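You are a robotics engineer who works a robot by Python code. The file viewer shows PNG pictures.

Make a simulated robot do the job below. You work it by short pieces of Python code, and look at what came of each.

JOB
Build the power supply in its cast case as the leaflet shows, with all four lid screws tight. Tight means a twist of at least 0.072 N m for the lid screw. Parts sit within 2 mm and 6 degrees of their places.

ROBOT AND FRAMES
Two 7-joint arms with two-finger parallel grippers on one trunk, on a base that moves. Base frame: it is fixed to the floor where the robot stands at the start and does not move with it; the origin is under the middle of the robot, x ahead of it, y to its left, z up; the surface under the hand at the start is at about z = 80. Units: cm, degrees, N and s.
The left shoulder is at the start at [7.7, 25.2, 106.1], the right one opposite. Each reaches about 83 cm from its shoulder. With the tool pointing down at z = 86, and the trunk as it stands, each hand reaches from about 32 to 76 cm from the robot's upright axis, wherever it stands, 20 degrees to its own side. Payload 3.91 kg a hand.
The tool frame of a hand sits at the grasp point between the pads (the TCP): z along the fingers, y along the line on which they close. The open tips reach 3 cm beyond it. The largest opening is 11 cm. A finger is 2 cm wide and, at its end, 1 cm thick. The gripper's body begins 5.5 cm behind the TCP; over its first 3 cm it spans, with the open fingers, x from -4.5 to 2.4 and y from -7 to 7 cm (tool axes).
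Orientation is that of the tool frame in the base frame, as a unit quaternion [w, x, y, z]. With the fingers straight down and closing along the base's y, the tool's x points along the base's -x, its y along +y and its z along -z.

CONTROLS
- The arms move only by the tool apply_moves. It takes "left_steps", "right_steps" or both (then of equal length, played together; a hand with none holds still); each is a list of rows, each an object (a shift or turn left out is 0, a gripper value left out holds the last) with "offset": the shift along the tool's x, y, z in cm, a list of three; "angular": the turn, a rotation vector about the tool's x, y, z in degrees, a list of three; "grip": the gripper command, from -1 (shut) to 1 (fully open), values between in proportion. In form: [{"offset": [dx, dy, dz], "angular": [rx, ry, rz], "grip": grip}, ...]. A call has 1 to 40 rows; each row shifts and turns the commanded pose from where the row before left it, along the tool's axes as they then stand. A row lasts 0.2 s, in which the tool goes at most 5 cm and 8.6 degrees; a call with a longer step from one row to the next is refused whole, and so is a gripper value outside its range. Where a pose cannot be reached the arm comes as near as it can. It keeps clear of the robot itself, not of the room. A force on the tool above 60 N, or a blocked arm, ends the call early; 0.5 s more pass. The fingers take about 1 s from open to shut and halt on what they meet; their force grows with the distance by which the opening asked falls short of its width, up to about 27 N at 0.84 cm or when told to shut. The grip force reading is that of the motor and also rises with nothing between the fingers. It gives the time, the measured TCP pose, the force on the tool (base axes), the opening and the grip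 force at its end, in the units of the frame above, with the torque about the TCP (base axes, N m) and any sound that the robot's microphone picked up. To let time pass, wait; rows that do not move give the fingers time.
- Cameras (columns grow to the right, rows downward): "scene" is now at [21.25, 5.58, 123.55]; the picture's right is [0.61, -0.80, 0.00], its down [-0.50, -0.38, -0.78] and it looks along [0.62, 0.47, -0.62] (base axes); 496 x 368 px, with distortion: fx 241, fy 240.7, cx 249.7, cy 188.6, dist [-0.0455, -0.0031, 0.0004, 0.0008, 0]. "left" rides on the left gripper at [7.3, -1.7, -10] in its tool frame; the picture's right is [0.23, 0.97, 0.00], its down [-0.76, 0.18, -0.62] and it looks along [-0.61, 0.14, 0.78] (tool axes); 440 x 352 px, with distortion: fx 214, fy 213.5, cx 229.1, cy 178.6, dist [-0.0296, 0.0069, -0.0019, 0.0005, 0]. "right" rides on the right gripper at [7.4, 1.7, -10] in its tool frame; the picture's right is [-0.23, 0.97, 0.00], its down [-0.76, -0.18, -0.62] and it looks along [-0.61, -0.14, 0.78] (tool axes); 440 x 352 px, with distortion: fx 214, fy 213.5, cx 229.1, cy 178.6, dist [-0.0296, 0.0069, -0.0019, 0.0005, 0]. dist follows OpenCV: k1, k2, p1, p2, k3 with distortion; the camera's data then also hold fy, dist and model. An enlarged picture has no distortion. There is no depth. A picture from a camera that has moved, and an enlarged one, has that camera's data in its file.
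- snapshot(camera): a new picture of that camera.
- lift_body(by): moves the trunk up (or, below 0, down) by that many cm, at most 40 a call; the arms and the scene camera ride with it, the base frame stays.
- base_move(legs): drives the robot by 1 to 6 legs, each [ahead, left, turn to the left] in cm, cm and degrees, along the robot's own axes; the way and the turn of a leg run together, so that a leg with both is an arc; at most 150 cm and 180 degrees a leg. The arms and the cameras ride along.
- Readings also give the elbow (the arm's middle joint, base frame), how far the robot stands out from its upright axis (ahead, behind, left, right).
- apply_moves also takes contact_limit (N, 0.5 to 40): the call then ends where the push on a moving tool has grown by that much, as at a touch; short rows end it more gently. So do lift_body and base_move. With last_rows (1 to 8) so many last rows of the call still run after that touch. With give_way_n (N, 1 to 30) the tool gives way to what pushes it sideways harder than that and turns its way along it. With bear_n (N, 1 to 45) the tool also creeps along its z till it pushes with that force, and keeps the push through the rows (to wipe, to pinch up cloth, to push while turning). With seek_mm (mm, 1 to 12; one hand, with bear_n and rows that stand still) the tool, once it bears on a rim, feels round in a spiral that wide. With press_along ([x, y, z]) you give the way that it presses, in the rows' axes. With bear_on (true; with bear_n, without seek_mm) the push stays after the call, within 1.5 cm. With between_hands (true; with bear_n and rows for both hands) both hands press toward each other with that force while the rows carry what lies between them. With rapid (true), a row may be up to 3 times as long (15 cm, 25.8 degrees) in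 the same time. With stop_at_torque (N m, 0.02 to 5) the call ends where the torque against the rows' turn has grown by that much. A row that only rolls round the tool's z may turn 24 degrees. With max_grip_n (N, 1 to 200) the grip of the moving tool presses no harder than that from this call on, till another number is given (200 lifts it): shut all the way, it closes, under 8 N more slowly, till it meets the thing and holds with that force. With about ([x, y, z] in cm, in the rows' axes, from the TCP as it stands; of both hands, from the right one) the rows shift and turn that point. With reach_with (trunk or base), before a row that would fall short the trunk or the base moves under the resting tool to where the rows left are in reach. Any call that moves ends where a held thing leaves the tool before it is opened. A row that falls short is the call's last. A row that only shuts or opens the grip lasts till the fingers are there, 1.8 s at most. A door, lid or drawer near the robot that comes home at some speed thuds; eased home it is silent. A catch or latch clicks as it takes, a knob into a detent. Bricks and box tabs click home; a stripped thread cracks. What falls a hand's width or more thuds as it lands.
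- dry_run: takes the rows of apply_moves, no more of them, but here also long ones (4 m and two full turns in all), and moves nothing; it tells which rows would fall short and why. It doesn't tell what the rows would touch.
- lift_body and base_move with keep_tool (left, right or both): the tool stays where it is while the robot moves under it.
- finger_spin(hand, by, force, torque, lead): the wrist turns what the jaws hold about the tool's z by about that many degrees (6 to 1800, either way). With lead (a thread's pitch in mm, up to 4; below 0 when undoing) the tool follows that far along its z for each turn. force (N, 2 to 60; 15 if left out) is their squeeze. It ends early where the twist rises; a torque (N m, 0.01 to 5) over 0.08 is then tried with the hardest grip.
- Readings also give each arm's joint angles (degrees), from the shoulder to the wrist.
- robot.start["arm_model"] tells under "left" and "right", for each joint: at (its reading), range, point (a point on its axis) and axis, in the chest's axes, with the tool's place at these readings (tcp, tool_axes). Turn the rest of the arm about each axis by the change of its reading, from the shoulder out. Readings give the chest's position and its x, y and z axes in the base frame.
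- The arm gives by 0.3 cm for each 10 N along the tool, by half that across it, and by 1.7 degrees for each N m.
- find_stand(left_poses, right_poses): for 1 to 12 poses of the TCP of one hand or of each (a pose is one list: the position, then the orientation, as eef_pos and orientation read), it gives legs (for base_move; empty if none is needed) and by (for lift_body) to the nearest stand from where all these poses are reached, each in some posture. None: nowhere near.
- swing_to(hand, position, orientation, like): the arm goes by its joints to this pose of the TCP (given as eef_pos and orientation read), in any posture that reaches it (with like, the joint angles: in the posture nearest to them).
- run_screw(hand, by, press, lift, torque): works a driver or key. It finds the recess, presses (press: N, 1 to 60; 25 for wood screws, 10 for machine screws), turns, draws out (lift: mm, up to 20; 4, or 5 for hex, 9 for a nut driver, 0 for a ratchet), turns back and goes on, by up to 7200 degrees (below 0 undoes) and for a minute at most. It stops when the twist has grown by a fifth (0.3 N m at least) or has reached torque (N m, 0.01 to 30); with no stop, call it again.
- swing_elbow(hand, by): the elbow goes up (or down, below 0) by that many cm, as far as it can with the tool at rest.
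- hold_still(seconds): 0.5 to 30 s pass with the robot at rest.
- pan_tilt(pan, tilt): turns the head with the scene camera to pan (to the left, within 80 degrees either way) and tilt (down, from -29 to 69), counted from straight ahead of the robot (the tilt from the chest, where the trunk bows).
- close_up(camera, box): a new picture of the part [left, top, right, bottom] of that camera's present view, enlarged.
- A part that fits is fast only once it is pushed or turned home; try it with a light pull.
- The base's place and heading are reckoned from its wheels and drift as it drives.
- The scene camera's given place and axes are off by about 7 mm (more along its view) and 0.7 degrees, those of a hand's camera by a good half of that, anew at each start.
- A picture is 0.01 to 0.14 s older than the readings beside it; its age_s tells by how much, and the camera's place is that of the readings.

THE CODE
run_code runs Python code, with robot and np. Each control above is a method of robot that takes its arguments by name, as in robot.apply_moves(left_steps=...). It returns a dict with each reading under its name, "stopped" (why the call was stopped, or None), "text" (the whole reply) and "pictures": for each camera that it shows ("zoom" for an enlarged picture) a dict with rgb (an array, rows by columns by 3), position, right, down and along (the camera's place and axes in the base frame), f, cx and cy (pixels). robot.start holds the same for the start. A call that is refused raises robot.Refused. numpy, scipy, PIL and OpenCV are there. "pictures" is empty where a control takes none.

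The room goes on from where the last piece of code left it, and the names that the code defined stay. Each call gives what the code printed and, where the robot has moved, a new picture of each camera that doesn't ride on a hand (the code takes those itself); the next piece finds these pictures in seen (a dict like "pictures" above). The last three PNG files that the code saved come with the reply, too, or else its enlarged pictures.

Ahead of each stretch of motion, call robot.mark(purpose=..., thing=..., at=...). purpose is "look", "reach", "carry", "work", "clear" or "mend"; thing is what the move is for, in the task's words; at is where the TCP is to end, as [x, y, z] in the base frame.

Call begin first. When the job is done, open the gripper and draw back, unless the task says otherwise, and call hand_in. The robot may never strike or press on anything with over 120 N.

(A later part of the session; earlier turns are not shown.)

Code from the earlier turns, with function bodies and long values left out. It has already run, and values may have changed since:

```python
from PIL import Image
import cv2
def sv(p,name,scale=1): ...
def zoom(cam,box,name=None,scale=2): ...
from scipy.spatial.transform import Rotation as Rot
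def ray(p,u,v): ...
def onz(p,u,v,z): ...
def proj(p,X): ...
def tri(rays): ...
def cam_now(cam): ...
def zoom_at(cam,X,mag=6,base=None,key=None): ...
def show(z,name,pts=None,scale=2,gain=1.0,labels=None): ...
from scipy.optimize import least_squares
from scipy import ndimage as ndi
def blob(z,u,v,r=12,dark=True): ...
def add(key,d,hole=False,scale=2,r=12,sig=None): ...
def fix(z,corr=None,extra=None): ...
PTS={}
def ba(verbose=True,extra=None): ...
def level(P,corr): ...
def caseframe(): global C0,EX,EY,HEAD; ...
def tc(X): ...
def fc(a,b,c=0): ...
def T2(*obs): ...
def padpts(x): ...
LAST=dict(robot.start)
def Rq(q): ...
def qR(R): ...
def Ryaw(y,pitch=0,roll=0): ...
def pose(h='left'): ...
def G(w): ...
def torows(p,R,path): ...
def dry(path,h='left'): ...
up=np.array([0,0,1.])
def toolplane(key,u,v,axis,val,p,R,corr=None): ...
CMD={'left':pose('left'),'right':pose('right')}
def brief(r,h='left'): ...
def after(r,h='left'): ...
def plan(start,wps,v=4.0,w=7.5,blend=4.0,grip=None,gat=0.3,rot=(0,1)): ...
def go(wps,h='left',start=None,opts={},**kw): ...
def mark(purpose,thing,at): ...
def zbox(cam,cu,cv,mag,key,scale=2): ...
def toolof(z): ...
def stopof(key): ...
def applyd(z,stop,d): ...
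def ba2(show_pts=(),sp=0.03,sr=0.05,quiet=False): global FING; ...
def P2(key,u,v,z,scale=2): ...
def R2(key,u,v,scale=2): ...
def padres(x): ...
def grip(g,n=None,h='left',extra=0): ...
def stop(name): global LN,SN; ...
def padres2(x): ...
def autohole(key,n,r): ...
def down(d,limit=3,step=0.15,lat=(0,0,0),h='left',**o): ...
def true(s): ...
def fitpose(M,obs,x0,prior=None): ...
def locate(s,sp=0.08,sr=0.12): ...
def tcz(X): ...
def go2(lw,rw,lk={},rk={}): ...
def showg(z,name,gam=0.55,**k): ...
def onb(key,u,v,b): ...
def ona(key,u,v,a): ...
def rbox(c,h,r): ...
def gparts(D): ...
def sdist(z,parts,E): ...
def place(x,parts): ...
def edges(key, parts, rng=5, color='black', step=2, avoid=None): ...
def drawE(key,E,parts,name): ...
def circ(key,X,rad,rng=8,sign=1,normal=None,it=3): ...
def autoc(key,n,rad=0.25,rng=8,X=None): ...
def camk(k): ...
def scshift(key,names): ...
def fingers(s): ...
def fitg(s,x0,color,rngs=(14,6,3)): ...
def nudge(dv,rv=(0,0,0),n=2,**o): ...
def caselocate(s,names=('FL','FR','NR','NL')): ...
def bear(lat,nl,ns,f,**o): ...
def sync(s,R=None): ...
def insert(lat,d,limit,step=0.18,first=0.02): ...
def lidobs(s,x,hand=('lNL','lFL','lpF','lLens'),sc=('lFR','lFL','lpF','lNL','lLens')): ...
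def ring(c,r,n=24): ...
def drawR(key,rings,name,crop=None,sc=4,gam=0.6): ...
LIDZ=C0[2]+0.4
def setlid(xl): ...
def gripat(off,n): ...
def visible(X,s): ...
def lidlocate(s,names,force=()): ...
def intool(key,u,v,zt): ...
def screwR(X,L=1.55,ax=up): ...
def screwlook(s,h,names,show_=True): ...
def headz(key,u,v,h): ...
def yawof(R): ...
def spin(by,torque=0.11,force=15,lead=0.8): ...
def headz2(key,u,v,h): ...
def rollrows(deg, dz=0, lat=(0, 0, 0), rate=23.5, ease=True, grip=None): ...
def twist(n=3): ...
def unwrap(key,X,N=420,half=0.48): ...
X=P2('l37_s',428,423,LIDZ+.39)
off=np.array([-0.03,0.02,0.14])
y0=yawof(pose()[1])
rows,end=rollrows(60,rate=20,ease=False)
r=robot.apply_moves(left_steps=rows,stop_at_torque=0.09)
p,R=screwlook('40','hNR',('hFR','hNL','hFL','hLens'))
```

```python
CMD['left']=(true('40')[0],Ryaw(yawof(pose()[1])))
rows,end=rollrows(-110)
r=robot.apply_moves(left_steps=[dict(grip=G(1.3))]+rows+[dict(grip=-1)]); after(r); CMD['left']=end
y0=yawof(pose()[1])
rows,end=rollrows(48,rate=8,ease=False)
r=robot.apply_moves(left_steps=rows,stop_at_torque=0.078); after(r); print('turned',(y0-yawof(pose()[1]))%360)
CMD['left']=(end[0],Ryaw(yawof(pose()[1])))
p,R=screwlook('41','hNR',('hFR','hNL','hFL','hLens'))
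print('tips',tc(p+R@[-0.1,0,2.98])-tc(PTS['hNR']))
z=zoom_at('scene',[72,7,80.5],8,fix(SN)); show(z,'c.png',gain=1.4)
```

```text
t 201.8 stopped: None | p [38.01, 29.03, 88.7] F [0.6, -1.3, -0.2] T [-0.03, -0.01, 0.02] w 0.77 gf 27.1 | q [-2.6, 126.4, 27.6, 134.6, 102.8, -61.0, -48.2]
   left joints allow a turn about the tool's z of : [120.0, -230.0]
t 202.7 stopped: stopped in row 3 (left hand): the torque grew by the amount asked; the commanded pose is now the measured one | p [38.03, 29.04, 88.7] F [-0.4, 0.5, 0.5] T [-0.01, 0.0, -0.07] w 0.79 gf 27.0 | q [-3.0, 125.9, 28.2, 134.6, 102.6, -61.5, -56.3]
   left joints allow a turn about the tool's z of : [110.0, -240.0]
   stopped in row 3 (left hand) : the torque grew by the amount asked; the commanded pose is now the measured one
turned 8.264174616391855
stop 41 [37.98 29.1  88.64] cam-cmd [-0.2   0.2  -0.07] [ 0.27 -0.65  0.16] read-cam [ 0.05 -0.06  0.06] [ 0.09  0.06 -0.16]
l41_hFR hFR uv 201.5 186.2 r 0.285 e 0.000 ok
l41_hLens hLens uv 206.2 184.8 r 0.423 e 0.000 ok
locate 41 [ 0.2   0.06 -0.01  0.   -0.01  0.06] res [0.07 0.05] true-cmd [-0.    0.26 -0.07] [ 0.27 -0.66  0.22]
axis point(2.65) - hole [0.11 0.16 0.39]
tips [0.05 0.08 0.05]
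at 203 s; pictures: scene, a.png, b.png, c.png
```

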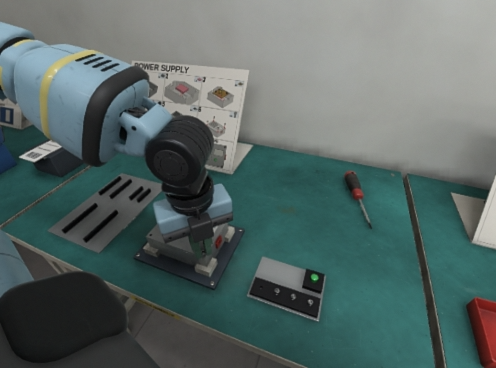

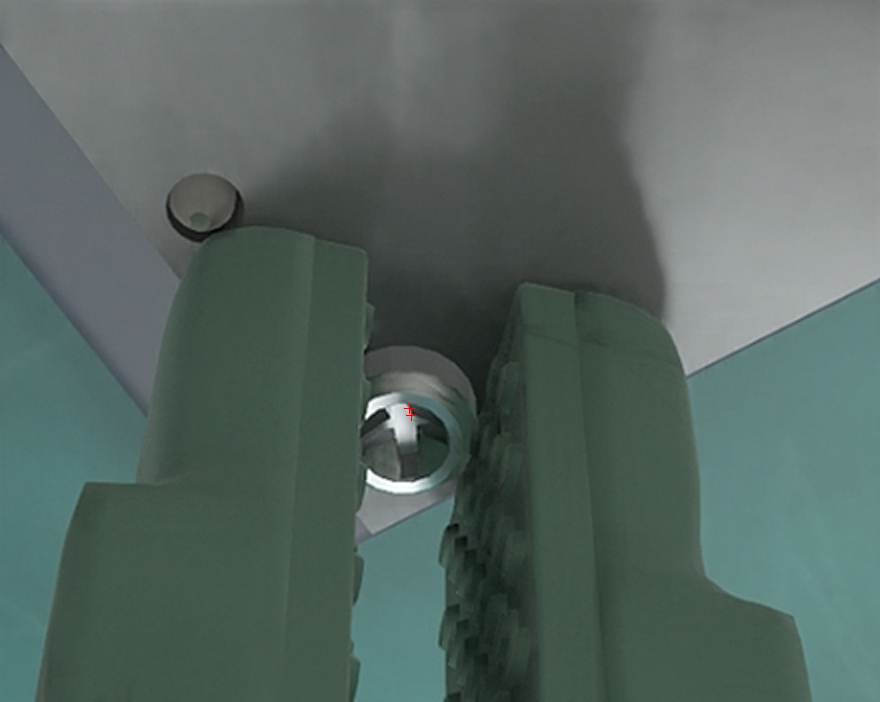

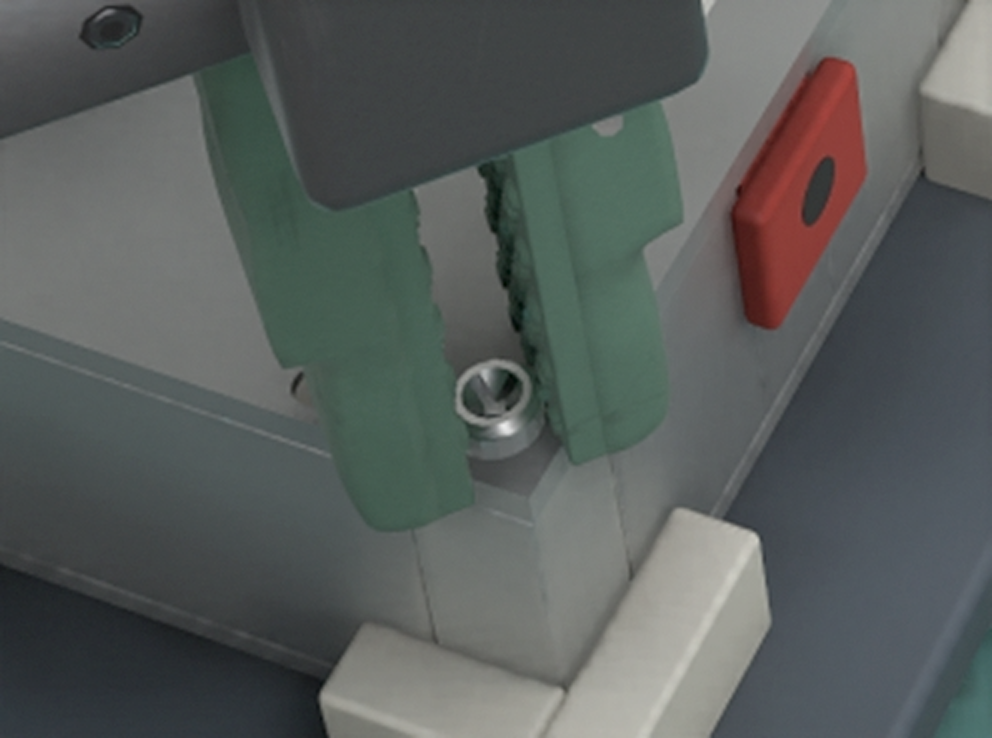

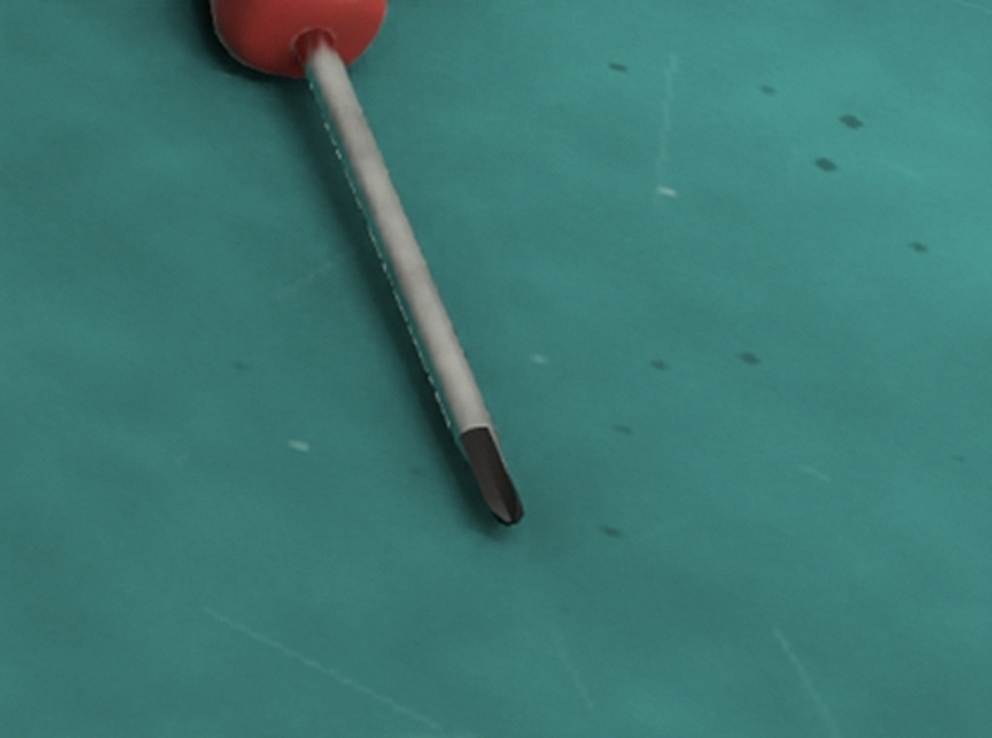

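```python
def roll(deg,rate=8,dz=0,ease=False,**o):
    y0=yawof(pose()[1]); rows,end=rollrows(deg,dz=dz,rate=rate,ease=ease)
    r=robot.apply_moves(left_steps=rows,**o); after(r); print('turned %.1f'%((y0-yawof(pose()[1])+20)%360-20))
    CMD['left']=(end[0],Ryaw(yawof(pose()[1]))); return r
im0=unwrap('l41_s',P2('l41_s',404,442,LIDZ+.39))
roll(14,rate=7,dz=-0.02)
twist(1)
r=roll(32,rate=8,stop_at_torque=0.078)
p,R=screwlook('42','hNR',('hFR','hNL','hFL','hLens'))
print('tips',tc(p+R@[-0.1,0,2.98])-tc(PTS['hNR']))
Image.fromarray(np.concatenate([im0,unwrap('l42_s',X)],1)).save('c.png')
```

```text
t 203.7 stopped: None | p [38.02, 29.01, 88.71] F [0.4, 0.1, 0.6] T [0.0, -0.03, 0.05] w 0.8 gf 26.9 | q [-3.7, 125.0, 29.2, 134.6, 102.2, -62.3, -70.2]
   left joints allow a turn about the tool's z of : [100.0, -250.0]
turned 14.1
torque [-0.02] mean -0.020 [ 0.    0.04 -0.02] F [-0.02, 0.23, 0.46] ['left_torque', 'right_torque']
t 205.8 stopped: None | p [37.87, 28.98, 88.67] F [-1.5, -1.6, 0.0] T [-0.07, 0.05, 0.04] w 0.75 gf 26.8 | q [-5.2, 123.8, 31.3, 134.5, 101.5, -64.1, -101.6]
   left joints allow a turn about the tool's z of : [70.0, -280.0]
turned 31.8
stop 42 [38.04 29.04 88.71] cam-cmd [-0.14  0.14 -0.02] [ 0.28 -0.76  0.01] read-cam [-0.17 -0.06 -0.04] [ 0.05  0.12 -0.01]
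l42_hFR hFR uv 216.8 71.2 r 0.287 e 0.000 ok
l42_hNL hNL uv 215.6 179.6 r 0.284 e 0.000 ok
l42_hLens hLens uv 216.8 186.5 r 0.423 e 0.000 ok
locate 42 [ 0.17 -0.01 -0.04  0.01 -0.    0.57] res [0.08 0.16 0.12] true-cmd [ 0.04  0.13 -0.06] [ 0.29 -0.76  0.59]
axis point(2.65) - hole [0.12 0.02 0.42]
tips [0.02 0.02 0.09]
at 206 s; pictures: scene, a.png, b.png, c.png
```

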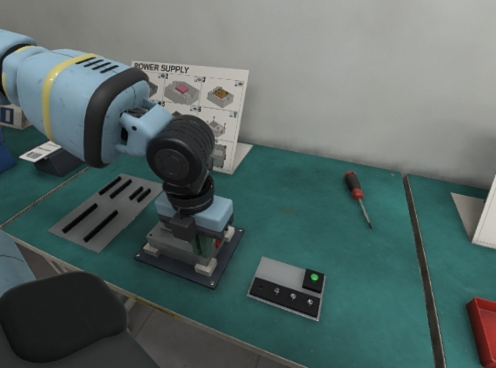

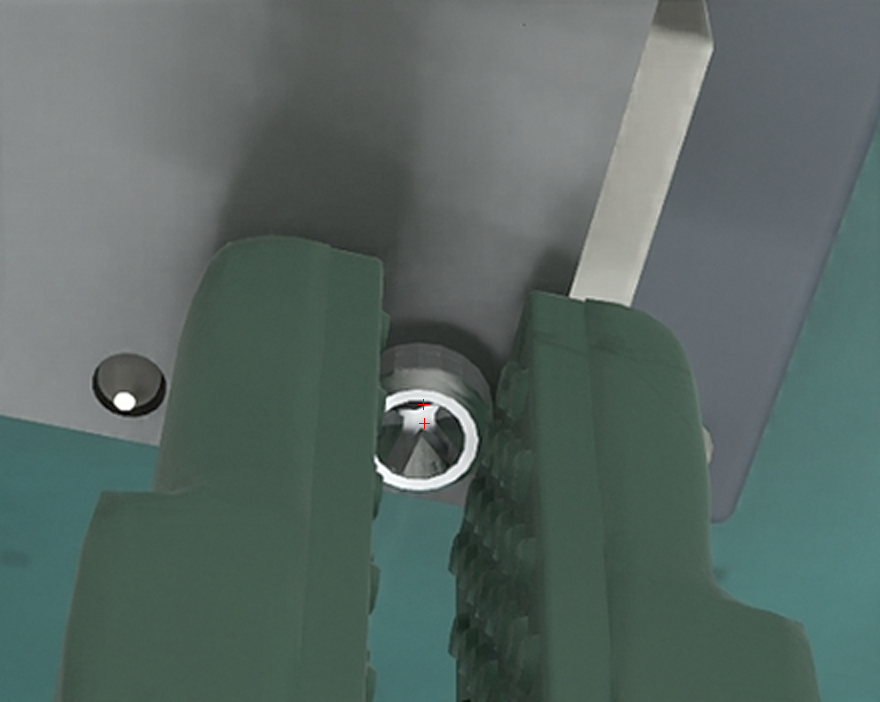

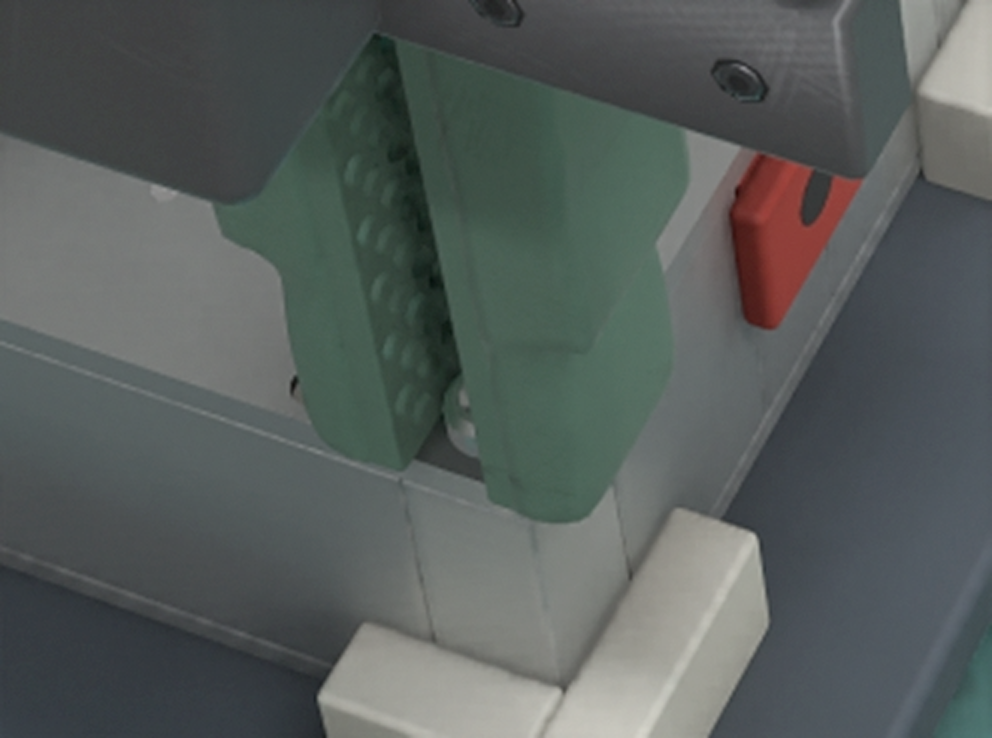

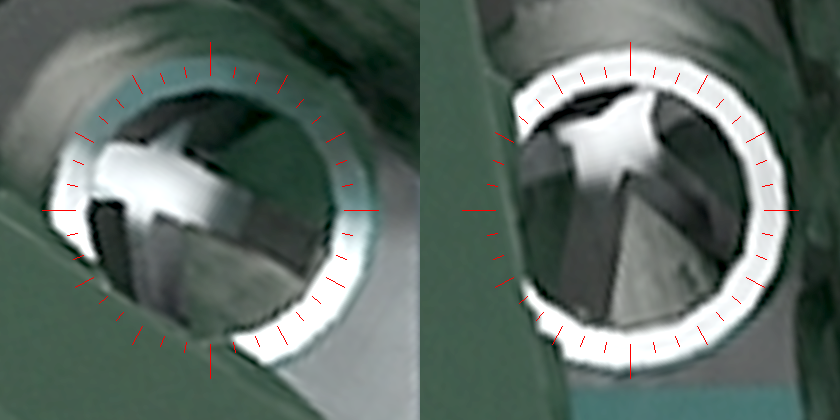

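```python
im0=unwrap('l42_s',P2('l42_s',419,440,LIDZ+.39))
CMD['left']=(true('42')[0],Ryaw(yawof(pose()[1]))); p,R=CMD['left']
r=robot.apply_moves(left_steps=[dict(grip=G(1.3)),dict(offset=[0,0,-0.55]),dict(grip=-1)]); after(r); CMD['left']=(p+up*0.55,R)
y0=yawof(pose()[1])
rows=[dict(offset=[0,0,0])]*5+[dict(angular=[0,0,3.0])]*11
r=robot.apply_moves(left_steps=rows,bear_n=38,stop_at_torque=0.10); after(r); print('turned %.1f'%((y0-yawof(pose()[1])+20)%360-20))
CMD['left']=pose()
p,R=screwlook('43','hNR',('hFR','hNL','hFL','hLens'))
print('tips',tc(p+R@[-0.1,0,2.98])-tc(PTS['hNR']))
```

```text
t 207.3 stopped: None | p [38.05, 28.93, 89.21] F [0.5, 0.1, 0.9] T [0.02, 0.0, 0.0] w 0.01 gf 19.2 | q [-4.3, 123.6, 31.6, 134.5, 102.5, -64.9, -102.0]
   left joints allow a turn about the tool's z of : [70.0, -280.0]
t 209.2 stopped: stopped in row 8 (left hand): the torque grew by the amount asked; the commanded pose is now the measured one | p [38.27, 28.98, 89.06] F [1.8, 1.7, 3.2] T [0.07, -0.04, -0.01] w 0.01 gf 18.8 | q [-4.7, 124.1, 31.5, 134.4, 101.5, -64.3, -103.2]
   left joints allow a turn about the tool's z of : [70.0, -280.0]
   stopped in row 8 (left hand) : the torque grew by the amount asked; the commanded pose is now the measured one
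turned 1.7
stop 43 [38.42 29.05 88.98] cam-cmd [ 0.15  0.07 -0.08] [ 0.04 -0.15  0.01] read-cam [-0.15 -0.07  0.08] [-0.04  0.15 -0.01]
l43_hFR hFR uv 216.5 100.2 r 0.285 e 0.000 ok
l43_hNL hNL uv 217.8 179.6 r 0.284 e 0.000 ok
l43_hLens hLens uv 218.7 181.8 r 0.423 e 0.000 ok
locate 43 [ 0.11 -0.    0.   -0.12 -0.08  0.27] res [0.33 0.44 0.78] true-cmd [ 0.25  0.06 -0.08] [-0.07 -0.24  0.28]
axis point(2.65) - hole [ 0.44 -0.05  0.73]
tips [ 0.35 -0.05  0.4 ]
at 209 s; pictures: scene, a.png, b.png
```

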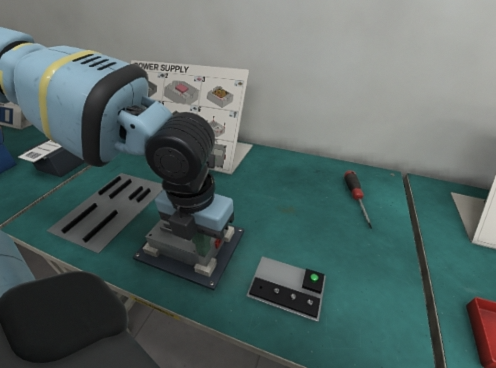

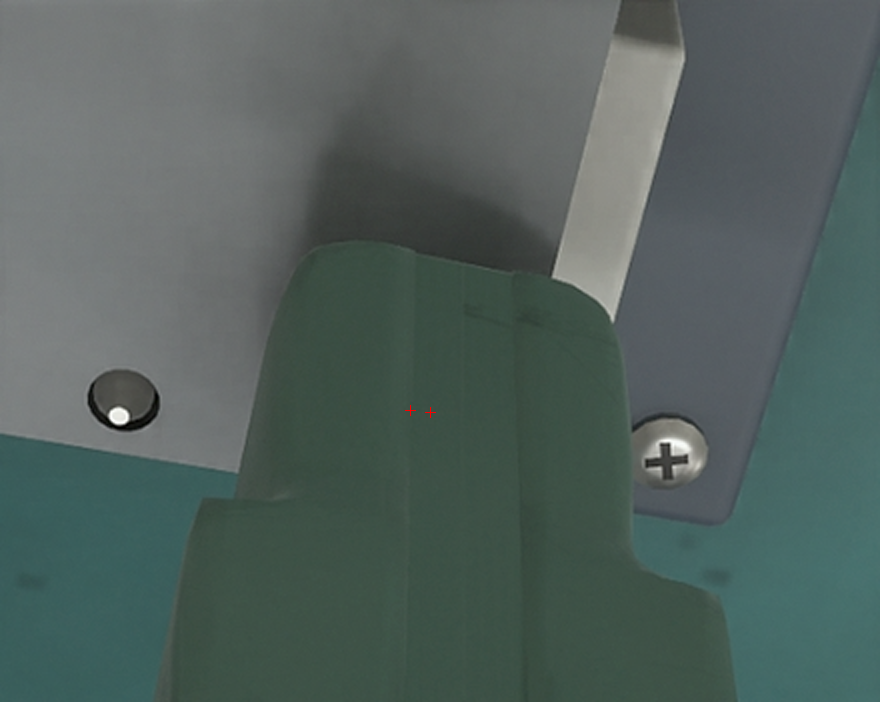

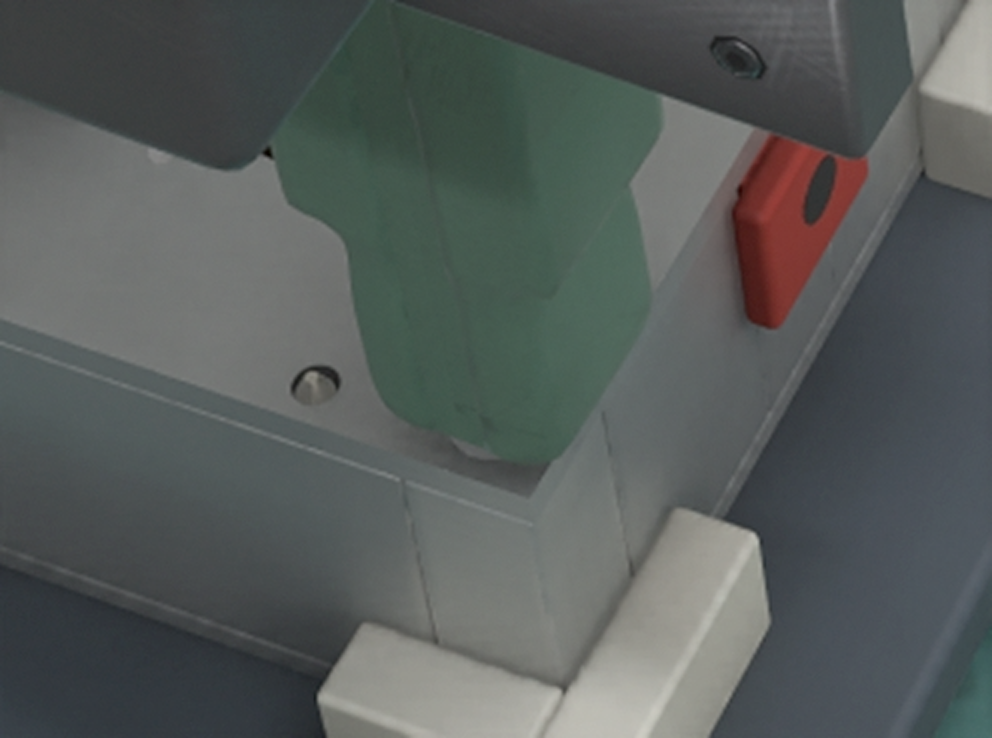

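```python
CMD['left']=(true('43')[0],Ryaw(yawof(pose()[1]))); p,R=CMD['left']
off=np.array([-0.33,-0.05,-0.3])
r=robot.apply_moves(left_steps=[dict(offset=[0,0,-0.2]),dict(offset=[-0.33,-0.05,-0.1],grip=G(1.9)),dict(offset=[0,0,0])]); after(r); CMD['left']=(p+R@off,R)
p,R=screwlook('44','hNR',('hFR','hNL','hFL','hLens'))
print('tips',tc(p+R@[-0.1,0,2.98])-tc(PTS['hNR']))
def headc(key,X,rng=6):
    # centre of the flat ring on a screw's head: the ring is the band of most even brightness
    z=camk(key); g=ndi.gaussian_filter(z['rgb'].astype(float).mean(2),0.6); a=np.linspace(0,2*np.pi,60,endpoint=False); U=np.stack([np.cos(a),np.sin(a),0*a],1); best=None
    c=proj(z,X)[0]; Q=[proj(z,X+r*U) for r in(0.25,0.30,0.335,0.385)]
    for du in np.arange(-2*rng,2*rng+.1,0.5):
        for dv in np.arange(-2*rng,2*rng+.1,0.5):
            v=[ndi.map_coordinates(g,(q+[du,dv]).T[::-1],order=1) for q in Q]; m=np.median(np.r_[v[1],v[2]]); t=0.05*m+2
            ok=(np.abs(v[1]-m)<t)&(np.abs(v[2]-m)<t)
            sc=(ok*(np.minimum(np.abs(v[0]-m)/t,3)+np.minimum(np.abs(v[3]-m)/t,3))).sum()
            if best is None or sc>best[0]: best=(sc,du,dv)
    return onz(z,c[0]+best[1],c[1]+best[2],X[2])
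X0=PTS['hNR']+up*.39
Image.fromarray(np.concatenate([unwrap(k,headc(k,X0)) for k in('l39_s','l42_s','l44_s')],1)).save('c.png')
```

```text
t 209.9 stopped: None | p [37.92, 29.04, 89.13] F [0.4, 0.4, 0.3] T [-0.01, -0.01, 0.0] w 1.88 gf 0.0 | q [-4.2, 123.4, 31.3, 135.0, 101.7, -64.6, -103.4]
   left joints allow a turn about the tool's z of : [70.0, -280.0]
stop 44 [37.83 29.08 89.14] cam-cmd [-0.36  0.07 -0.14] [ 0.22 -0.98  0.16] read-cam [ 0.09 -0.04 -0.01] [ 0.02  0.09 -0.15]
l44_hNL hNL uv 221.4 198.7 r 0.286 e 0.001 ok
l44_hLens hLens uv 216.6 201.4 r 0.424 e 0.000 ok
locate 44 [ 0.32  0.07 -0.1   0.   -0.01  0.12] res [0.11 0.21] true-cmd [-0.04  0.14 -0.24] [ 0.22 -0.99  0.28]
axis point(2.65) - hole [0.09 0.15 0.79]
tips [-0.    0.15  0.46]
at 210 s; pictures: scene, a.png, b.png, c.png
```

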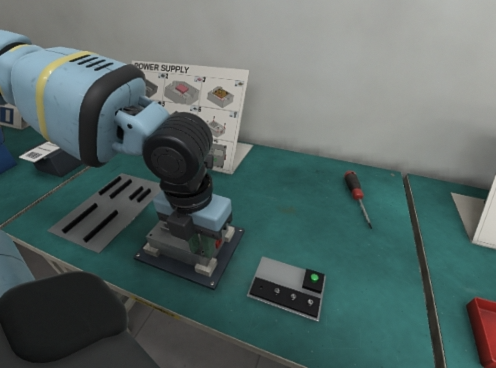

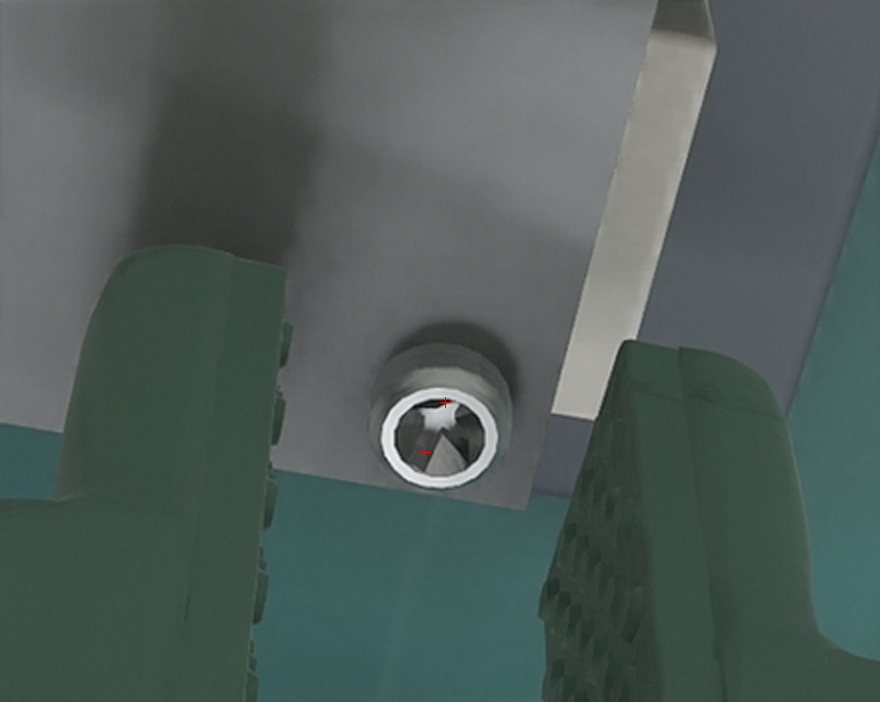

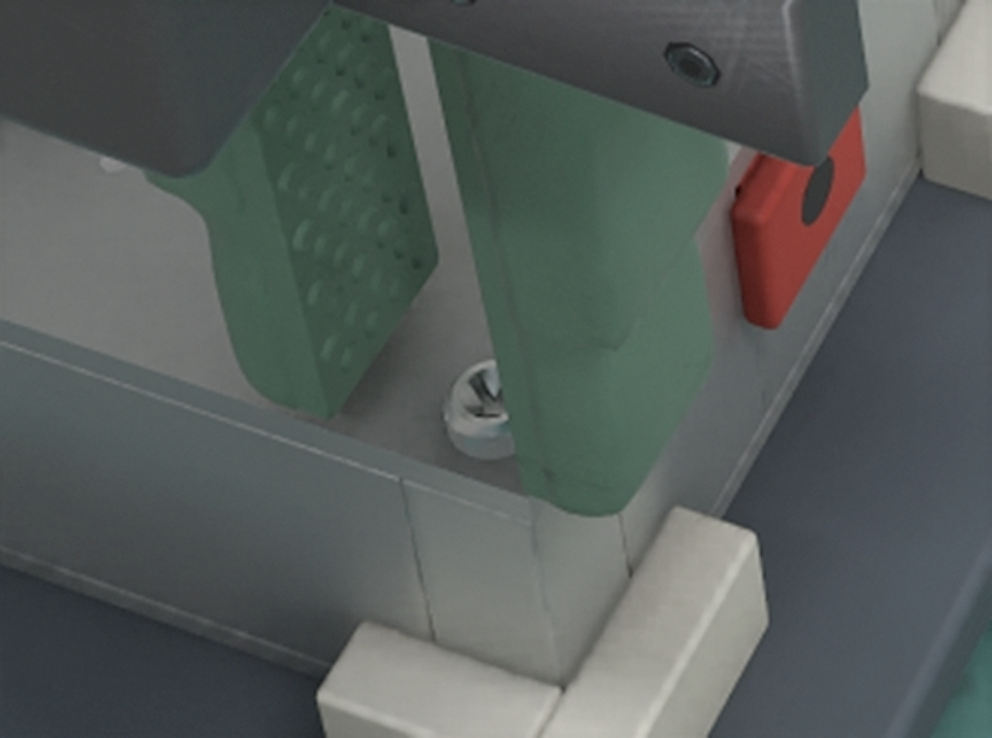

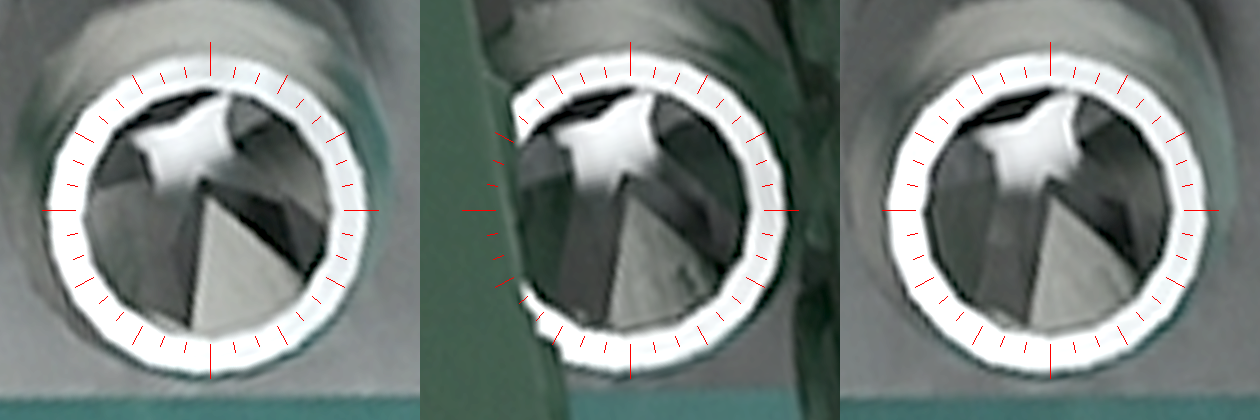

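```python
AM=robot.start['arm_model']['left']
def fk(q):
    T=np.eye(4)
    for j in range(7):
        a=np.array(AM['axis'][j]); a=a/np.linalg.norm(a); c=np.array(AM['point'][j]); Rj=Rot.from_rotvec(a*np.radians(q[j]-AM['at'][j])).as_matrix(); Tj=np.eye(4); Tj[:3,:3]=Rj; Tj[:3,3]=c-Rj@c; T=T@Tj
        if j==2: el=T[:3,:3]@AM['point'][3]+T[:3,3]
    Cc=np.array(LAST['chest axes']).T; c0=np.array(LAST['chest position'])
    return c0+Cc@(T[:3,:3]@AM['tcp']+T[:3,3]),Cc@T[:3,:3]@np.array(AM['tool_axes']).T,c0+Cc@el
print(fk(LAST['left_joint angles'])[0],pose()[0])
def ik(p,R,q3,q0):
    def f(q): P,Q,_=fk(q); return np.r_[P-p,np.degrees(Rot.from_matrix(Q@R.T).as_rotvec())*.5,q[2]-q3]
    s=least_squares(f,q0); return s.x,s.cost,fk(s.x)[2]
for n in('s3','s4','lens'):
    for q3 in(60,70,80,90,100):
        print(n,*ik(PTS[n]+up*2.65,Ryaw(HEAD-138),q3,[-42,140,q3,120,95,-75,-40]))
Rs=Ryaw(HEAD+42)
for n in('s2','s3','s4','lens'):
  for y in (42,-138):
    st=pose(); path=plan(st,[(st[0]+up*3,None),(PTS[n]+up*9,None),(PTS[n]+up*2.65,Ryaw(HEAD+y),y+183)],blend=2)
    print(n,y,robot.dry_run(left_steps=torows(*st,path))['text'])
print(robot.find_stand(left_poses=[list(map(float,PTS[n]+up*2.65))+qR(Rs) for n in('s4','lens','hFL','hNL')])['text'])
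```

```text
[37.82 29.03 89.1 ] [37.92 29.04 89.13]
s3 [-35.98 149.9   60.   119.12  98.47 -65.11 -39.12] 1.0818499989978676e-27 [ 36.13  39.63 116.07]
s3 [-44.62 146.47  70.   119.12  93.68 -73.74 -38.14] 2.5686240701891576e-17 [ 36.4   41.22 111.96]
s3 [-53.39 144.53  80.   119.12  89.52 -81.76 -37.91] 6.428155181869506e-27 [ 36.41  42.09 107.97]
s3 [-62.23 143.9   90.   119.12  85.6  -89.47 -38.24] 7.956217675034282e-19 [ 36.21  42.37 104.06]
s3 [-71.06 144.53 100.   119.12  81.6  -97.13 -39.11] 5.400889969595794e-28 [ 35.8   42.09 100.17]
s4 [-35.81 155.6   60.   114.95 100.92 -63.73 -38.59] 5.57924100154364e-24 [ 37.3   36.57 116.63]
s4 [-44.47 151.97  70.   114.95  95.22 -72.83 -37.21] 1.2014504628114158e-27 [ 37.75  38.34 112.35]
s4 [-53.27 149.9   80.   114.95  90.31 -81.36 -36.79] 2.0953986812985706e-25 [ 37.86  39.32 108.15]
s4 [-62.12 149.23  90.   114.95  85.69 -89.57 -37.08] 5.045208264652438e-19 [ 37.68  39.63 104.  ]
s4 [-70.97 149.9  100.   114.95  81.   -97.73 -38.03] 1.8915075216802617e-28 [37.23 39.32 99.88]
lens [-36.99 154.69  60.   106.43 103.52 -65.61 -48.07] 5.24526459978291e-22 [ 37.33  37.06 115.96]
lens [-44.89 151.41  70.   106.43  97.31 -73.81 -46.47] 7.313292978997188e-27 [ 37.66  38.64 112.11]
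lens [-52.96 149.52  80.   106.43  91.88 -81.6  -45.83] 3.0972778818653906e-25 [ 37.75  39.52 108.3 ]
lens [-61.13 148.9   90.   106.43  86.77 -89.16 -45.92] 7.099977587597931e-21 [ 37.63  39.81 104.53]
lens [-69.29 149.52 100.   106.43  81.61 -96.68 -46.69] 5.848411569020399e-28 [ 37.31  39.52 100.77]
s2 42 every row is in reach
s2 -138 every row is in reach
s3 42 every row is in reach
s3 -138 every row is in reach
s4 42 left hand would fall short: row 26, 27, 28 (row 26: joint 2 at its end (1 is at the shoulder); short by 0.6 cm and 4.0 degrees; another posture of the arm reaches the last pose; with reach_with the robot looks for a place from which the rows are in reach)
s4 -138 left hand would fall short: row 8 (row 8: joint 2 at its end (1 is at the shoulder); short by 3.2 cm and 5.0 degrees; another posture of the arm reaches the last pose; with reach_with the robot looks for a place from which the rows are in reach)
lens 42 left hand would fall short: row 26, 27, 28 (row 26: joint 2 at its end (1 is at the shoulder); short by 0.4 cm and 2.0 degrees; another posture of the arm reaches the last pose; with reach_with the robot looks for a place from which the rows are in reach)
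lens -138 left hand would fall short: row 8 (row 8: joint 2 at its end (1 is at the shoulder); short by 2.9 cm and 5.0 degrees; another posture of the arm reaches the last pose; with reach_with the robot looks for a place from which the rows are in reach)
legs: []
by: 0.0
at 210 s; pictures: scene
```

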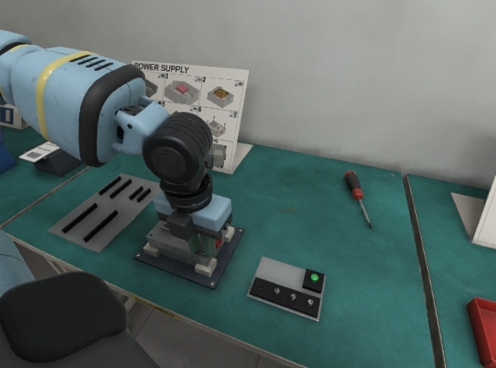

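```python
REF={}
for n in('jNL','jNR','s4','lens','trNR','trFR','bkNR','bkNL'):
    REF[n]=zoom_at('scene',PTS[n],6,fix(SN),'s44_'+n)
CMD['left']=(true('44')[0],pose()[1]); p0=CMD['left'][0]
mark('clear','lid screw',p0+up*2.5)
go([(p0+up*2.5,Ryaw(HEAD-165))],v=1.5,rot=(0.2,1))
mark('reach','lid screw',PTS['s2']+up*4.6)
r=robot.base_move(legs=[[0,-7,0]]); after(r); print(r['robot x, y, heading'])
p,R=stop('45'); CMD['left']=(p,R)
def match(zo,zn,X,h=28):
    a=fix(zo); b=fix(zn); g=np.linspace(-0.8,0.8,65); A,B=np.meshgrid(g,g); g2=np.linspace(-2,2,161); A2,B2=np.meshgrid(g2,g2)
    def samp(z,A,B):
        uv=proj(z,X+np.stack([A.ravel(),B.ravel(),0*A.ravel()],1)).astype(np.float32); return cv2.remap(z['rgb'],uv[:,0].reshape(A.shape),uv[:,1].reshape(A.shape),cv2.INTER_LINEAR)
    m=cv2.matchTemplate(samp(b,A2,B2),samp(a,A,B),cv2.TM_CCOEFF_NORMED); m4=cv2.resize(m,None,fx=5,fy=5,interpolation=cv2.INTER_CUBIC); j,i=np.unravel_index(m4.argmax(),m4.shape)
    return np.array([((i+.5)/5-.5-48)*0.025,((j+.5)/5-.5-48)*0.025,0]),m.max()
MM={}
for n in REF:
    zn=zoom_at('scene',PTS[n],6,fix(SN),'s45_'+n); MM[n]=match(REF[n],zn,PTS[n]); print(n,MM[n])
sv(LN,'a.png',1)
```

```text
t 211.3 stopped: None | p [37.83, 28.95, 91.63] F [0.5, -0.6, -0.5] T [0.02, 0.03, -0.02] w 1.88 gf 0.1 | q [0.1, 124.2, 31.6, 134.0, 107.4, -67.1, -89.6]
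   left joints allow a turn about the tool's z of : [80.0, -270.0]
5 rows; read-aim [-0.32 -0.2   0.1 ] [ 0.42 -0.24 -0.4 ]
t 212.4 stopped: None | p [37.82, 21.58, 91.71] F [0.0, -0.3, 0.2] T [0.05, -0.02, -0.02] w 1.88 gf 0.1 | q [0.0, 124.3, 31.7, 134.1, 107.4, -67.0, -89.6]
[0.12, -7.07, -0.2]
stop 45 [38.12 21.61 91.64] cam-cmd [-0.02 -7.53  0.11] [ 0.53 -0.29 -0.41] read-cam [-0.3  -0.03  0.07] [ 0.03 -0.02 -0.1 ]
jNL (array([-0.01, -0.28,  0.  ]), np.float32(0.97163916))
jNR (array([ 0.01, -0.29,  0.  ]), np.float32(0.9330887))
s4 (array([-0.01, -0.29,  0.  ]), np.float32(0.95110035))
lens (array([ 0.01, -0.3 ,  0.  ]), np.float32(0.9817894))
trNR (array([ 0.01, -0.24,  0.  ]), np.float32(0.9784484))
trFR (array([ 1.14, -0.23,  0.  ]), np.float32(0.17379537))
bkNR (array([-0.02, -0.37,  0.  ]), np.float32(0.94814724))
bkNL (array([-0.02, -0.36,  0.  ]), np.float32(0.9306971))
at 212 s; pictures: scene, a.png
```

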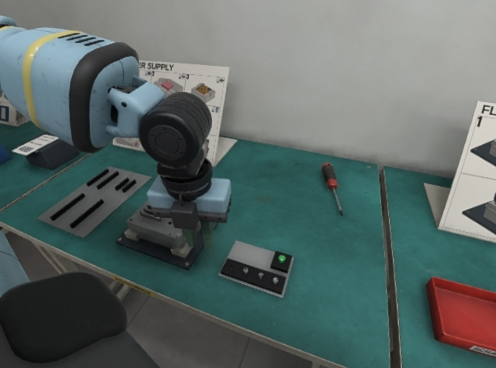

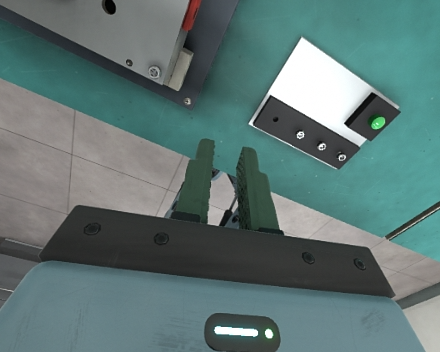

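```python
SH=np.array([0.0,-0.29,0])
for n in PTS: PTS[n]=PTS[n]+SH
C0=C0+SH
Rs=Ryaw(HEAD-135)
def preview(s,n):
    p,R=stop(s); names=[k for k in('s2','s3','s4','bkFL','bkNL','bkFR','bkNR','lbNL','lbFL','lbFR','lbNR','bxFL')]
    z=zoom_at('left',PTS['s3']+EX*2.6+EY*1.2,1.7,fix(LN),'l%s_a'%s); showg(fix(z),'a.png',0.8,pts=[PTS[k] for k in names],labels=names)
    z=zoom_at('left',PTS[n],5,fix(LN),'l%s_s'%s); showg(fix(z),'b.png',0.8,pts=[PTS[n]])
ts=PTS['s2']+up*2.63-Rs@[-0.1,0,0]; pre=ts+up*1.3
mark('reach','lid screw',ts)
go([(pre+up*3.5,None),(pre,Rs)],blend=2.5,v=3,rot=(0,0.9))
preview('46','s2')
```

```text
t 214.3 stopped: None | p [41.66, 15.18, 85.89] F [0.9, 0.1, -0.4] T [-0.01, 0.01, 0.04] w 1.88 gf 0.1 | q [-21.6, 136.6, 43.9, 126.7, 101.0, -60.2, -48.3]
   left joints allow a turn about the tool's z of : [120.0, -220.0]
7 rows; read-aim [-0.43  0.26  0.07] [-0.12  0.2   0.28]
stop 46 [41.71 15.15 85.85] cam-cmd [-0.38  0.22  0.02] [0.05 0.09 0.2 ] read-cam [-0.05  0.03  0.04] [-0.17  0.11  0.08]
at 214 s; pictures: scene, a.png, b.png
```

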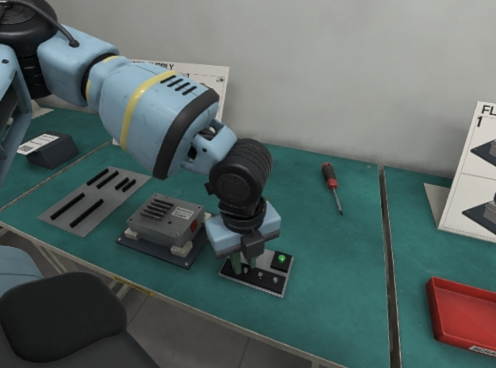

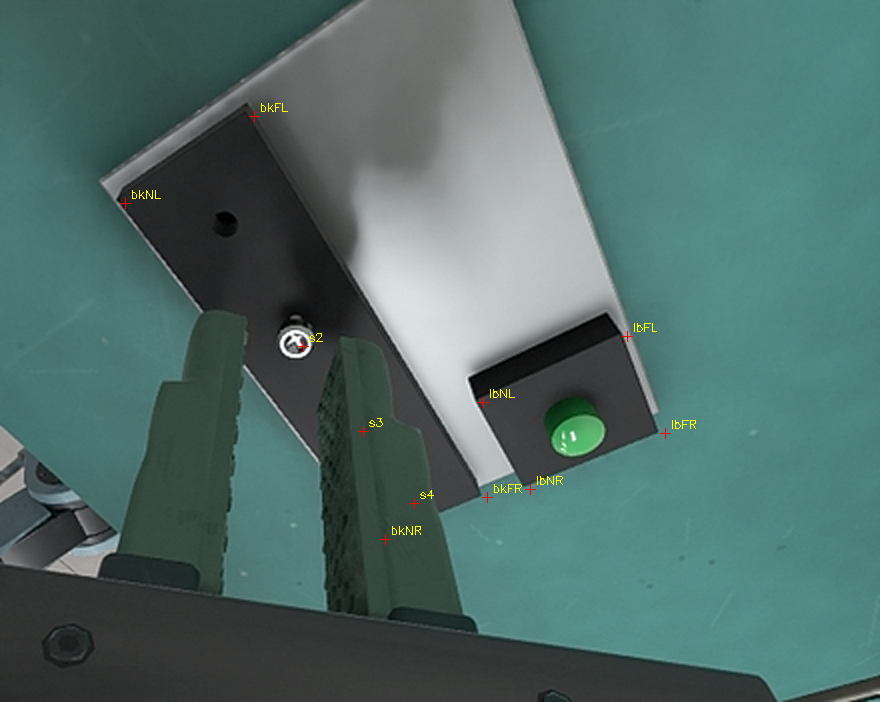

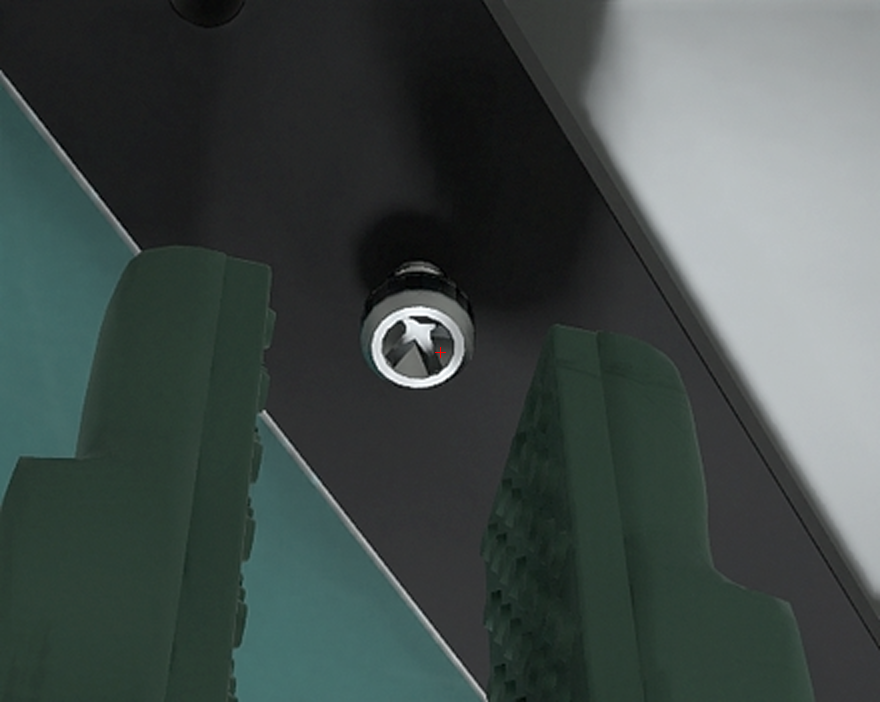

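```python
add('l46_s',dict(s2=(418,347)),sig=0.5)
add('l46_a',dict(bkFL=(246,113),bkNL=(116,201),lbNL=(475,401),lbFL=(619,336),lbFR=(658,433),lbNR=(523,488),bkFR=(480,496)),sig=0.6)
p,R=locate('46',sp=0.15); print('in tool',R.T@(PTS['s2']-p))
CMD['left']=(p,pose()[1])
go([(ts,Rs)],v=0.8,rot=(0,0.7))
preview('47','s2')
```

```text
locate 46 [ 0.16 -0.07  0.02 -0.01 -0.    0.14] res [0.4  0.87 0.74 0.43 0.7  0.23 0.52 0.65] true-cmd [-0.22  0.15  0.04] [0.04 0.09 0.34]
in tool [-0.13  0.27  3.97]
t 215.4 stopped: None | p [41.89, 14.93, 84.51] F [1.4, 0.7, -0.7] T [-0.03, -0.02, 0.0] w 1.88 gf 0.2 | q [-26.1, 135.8, 46.7, 125.9, 97.9, -61.5, -47.5]
   left joints allow a turn about the tool's z of : [120.0, -220.0]
4 rows; read-aim [-0.2   0.01 -0.01] [-0.02  0.26 -0.39]
stop 47 [41.93 14.98 84.57] cam-cmd [-0.16  0.06  0.04] [-0.03  0.09 -0.3 ] read-cam [-0.04 -0.05 -0.06] [ 0.01  0.17 -0.09]
at 215 s; pictures: scene, a.png, b.png
```

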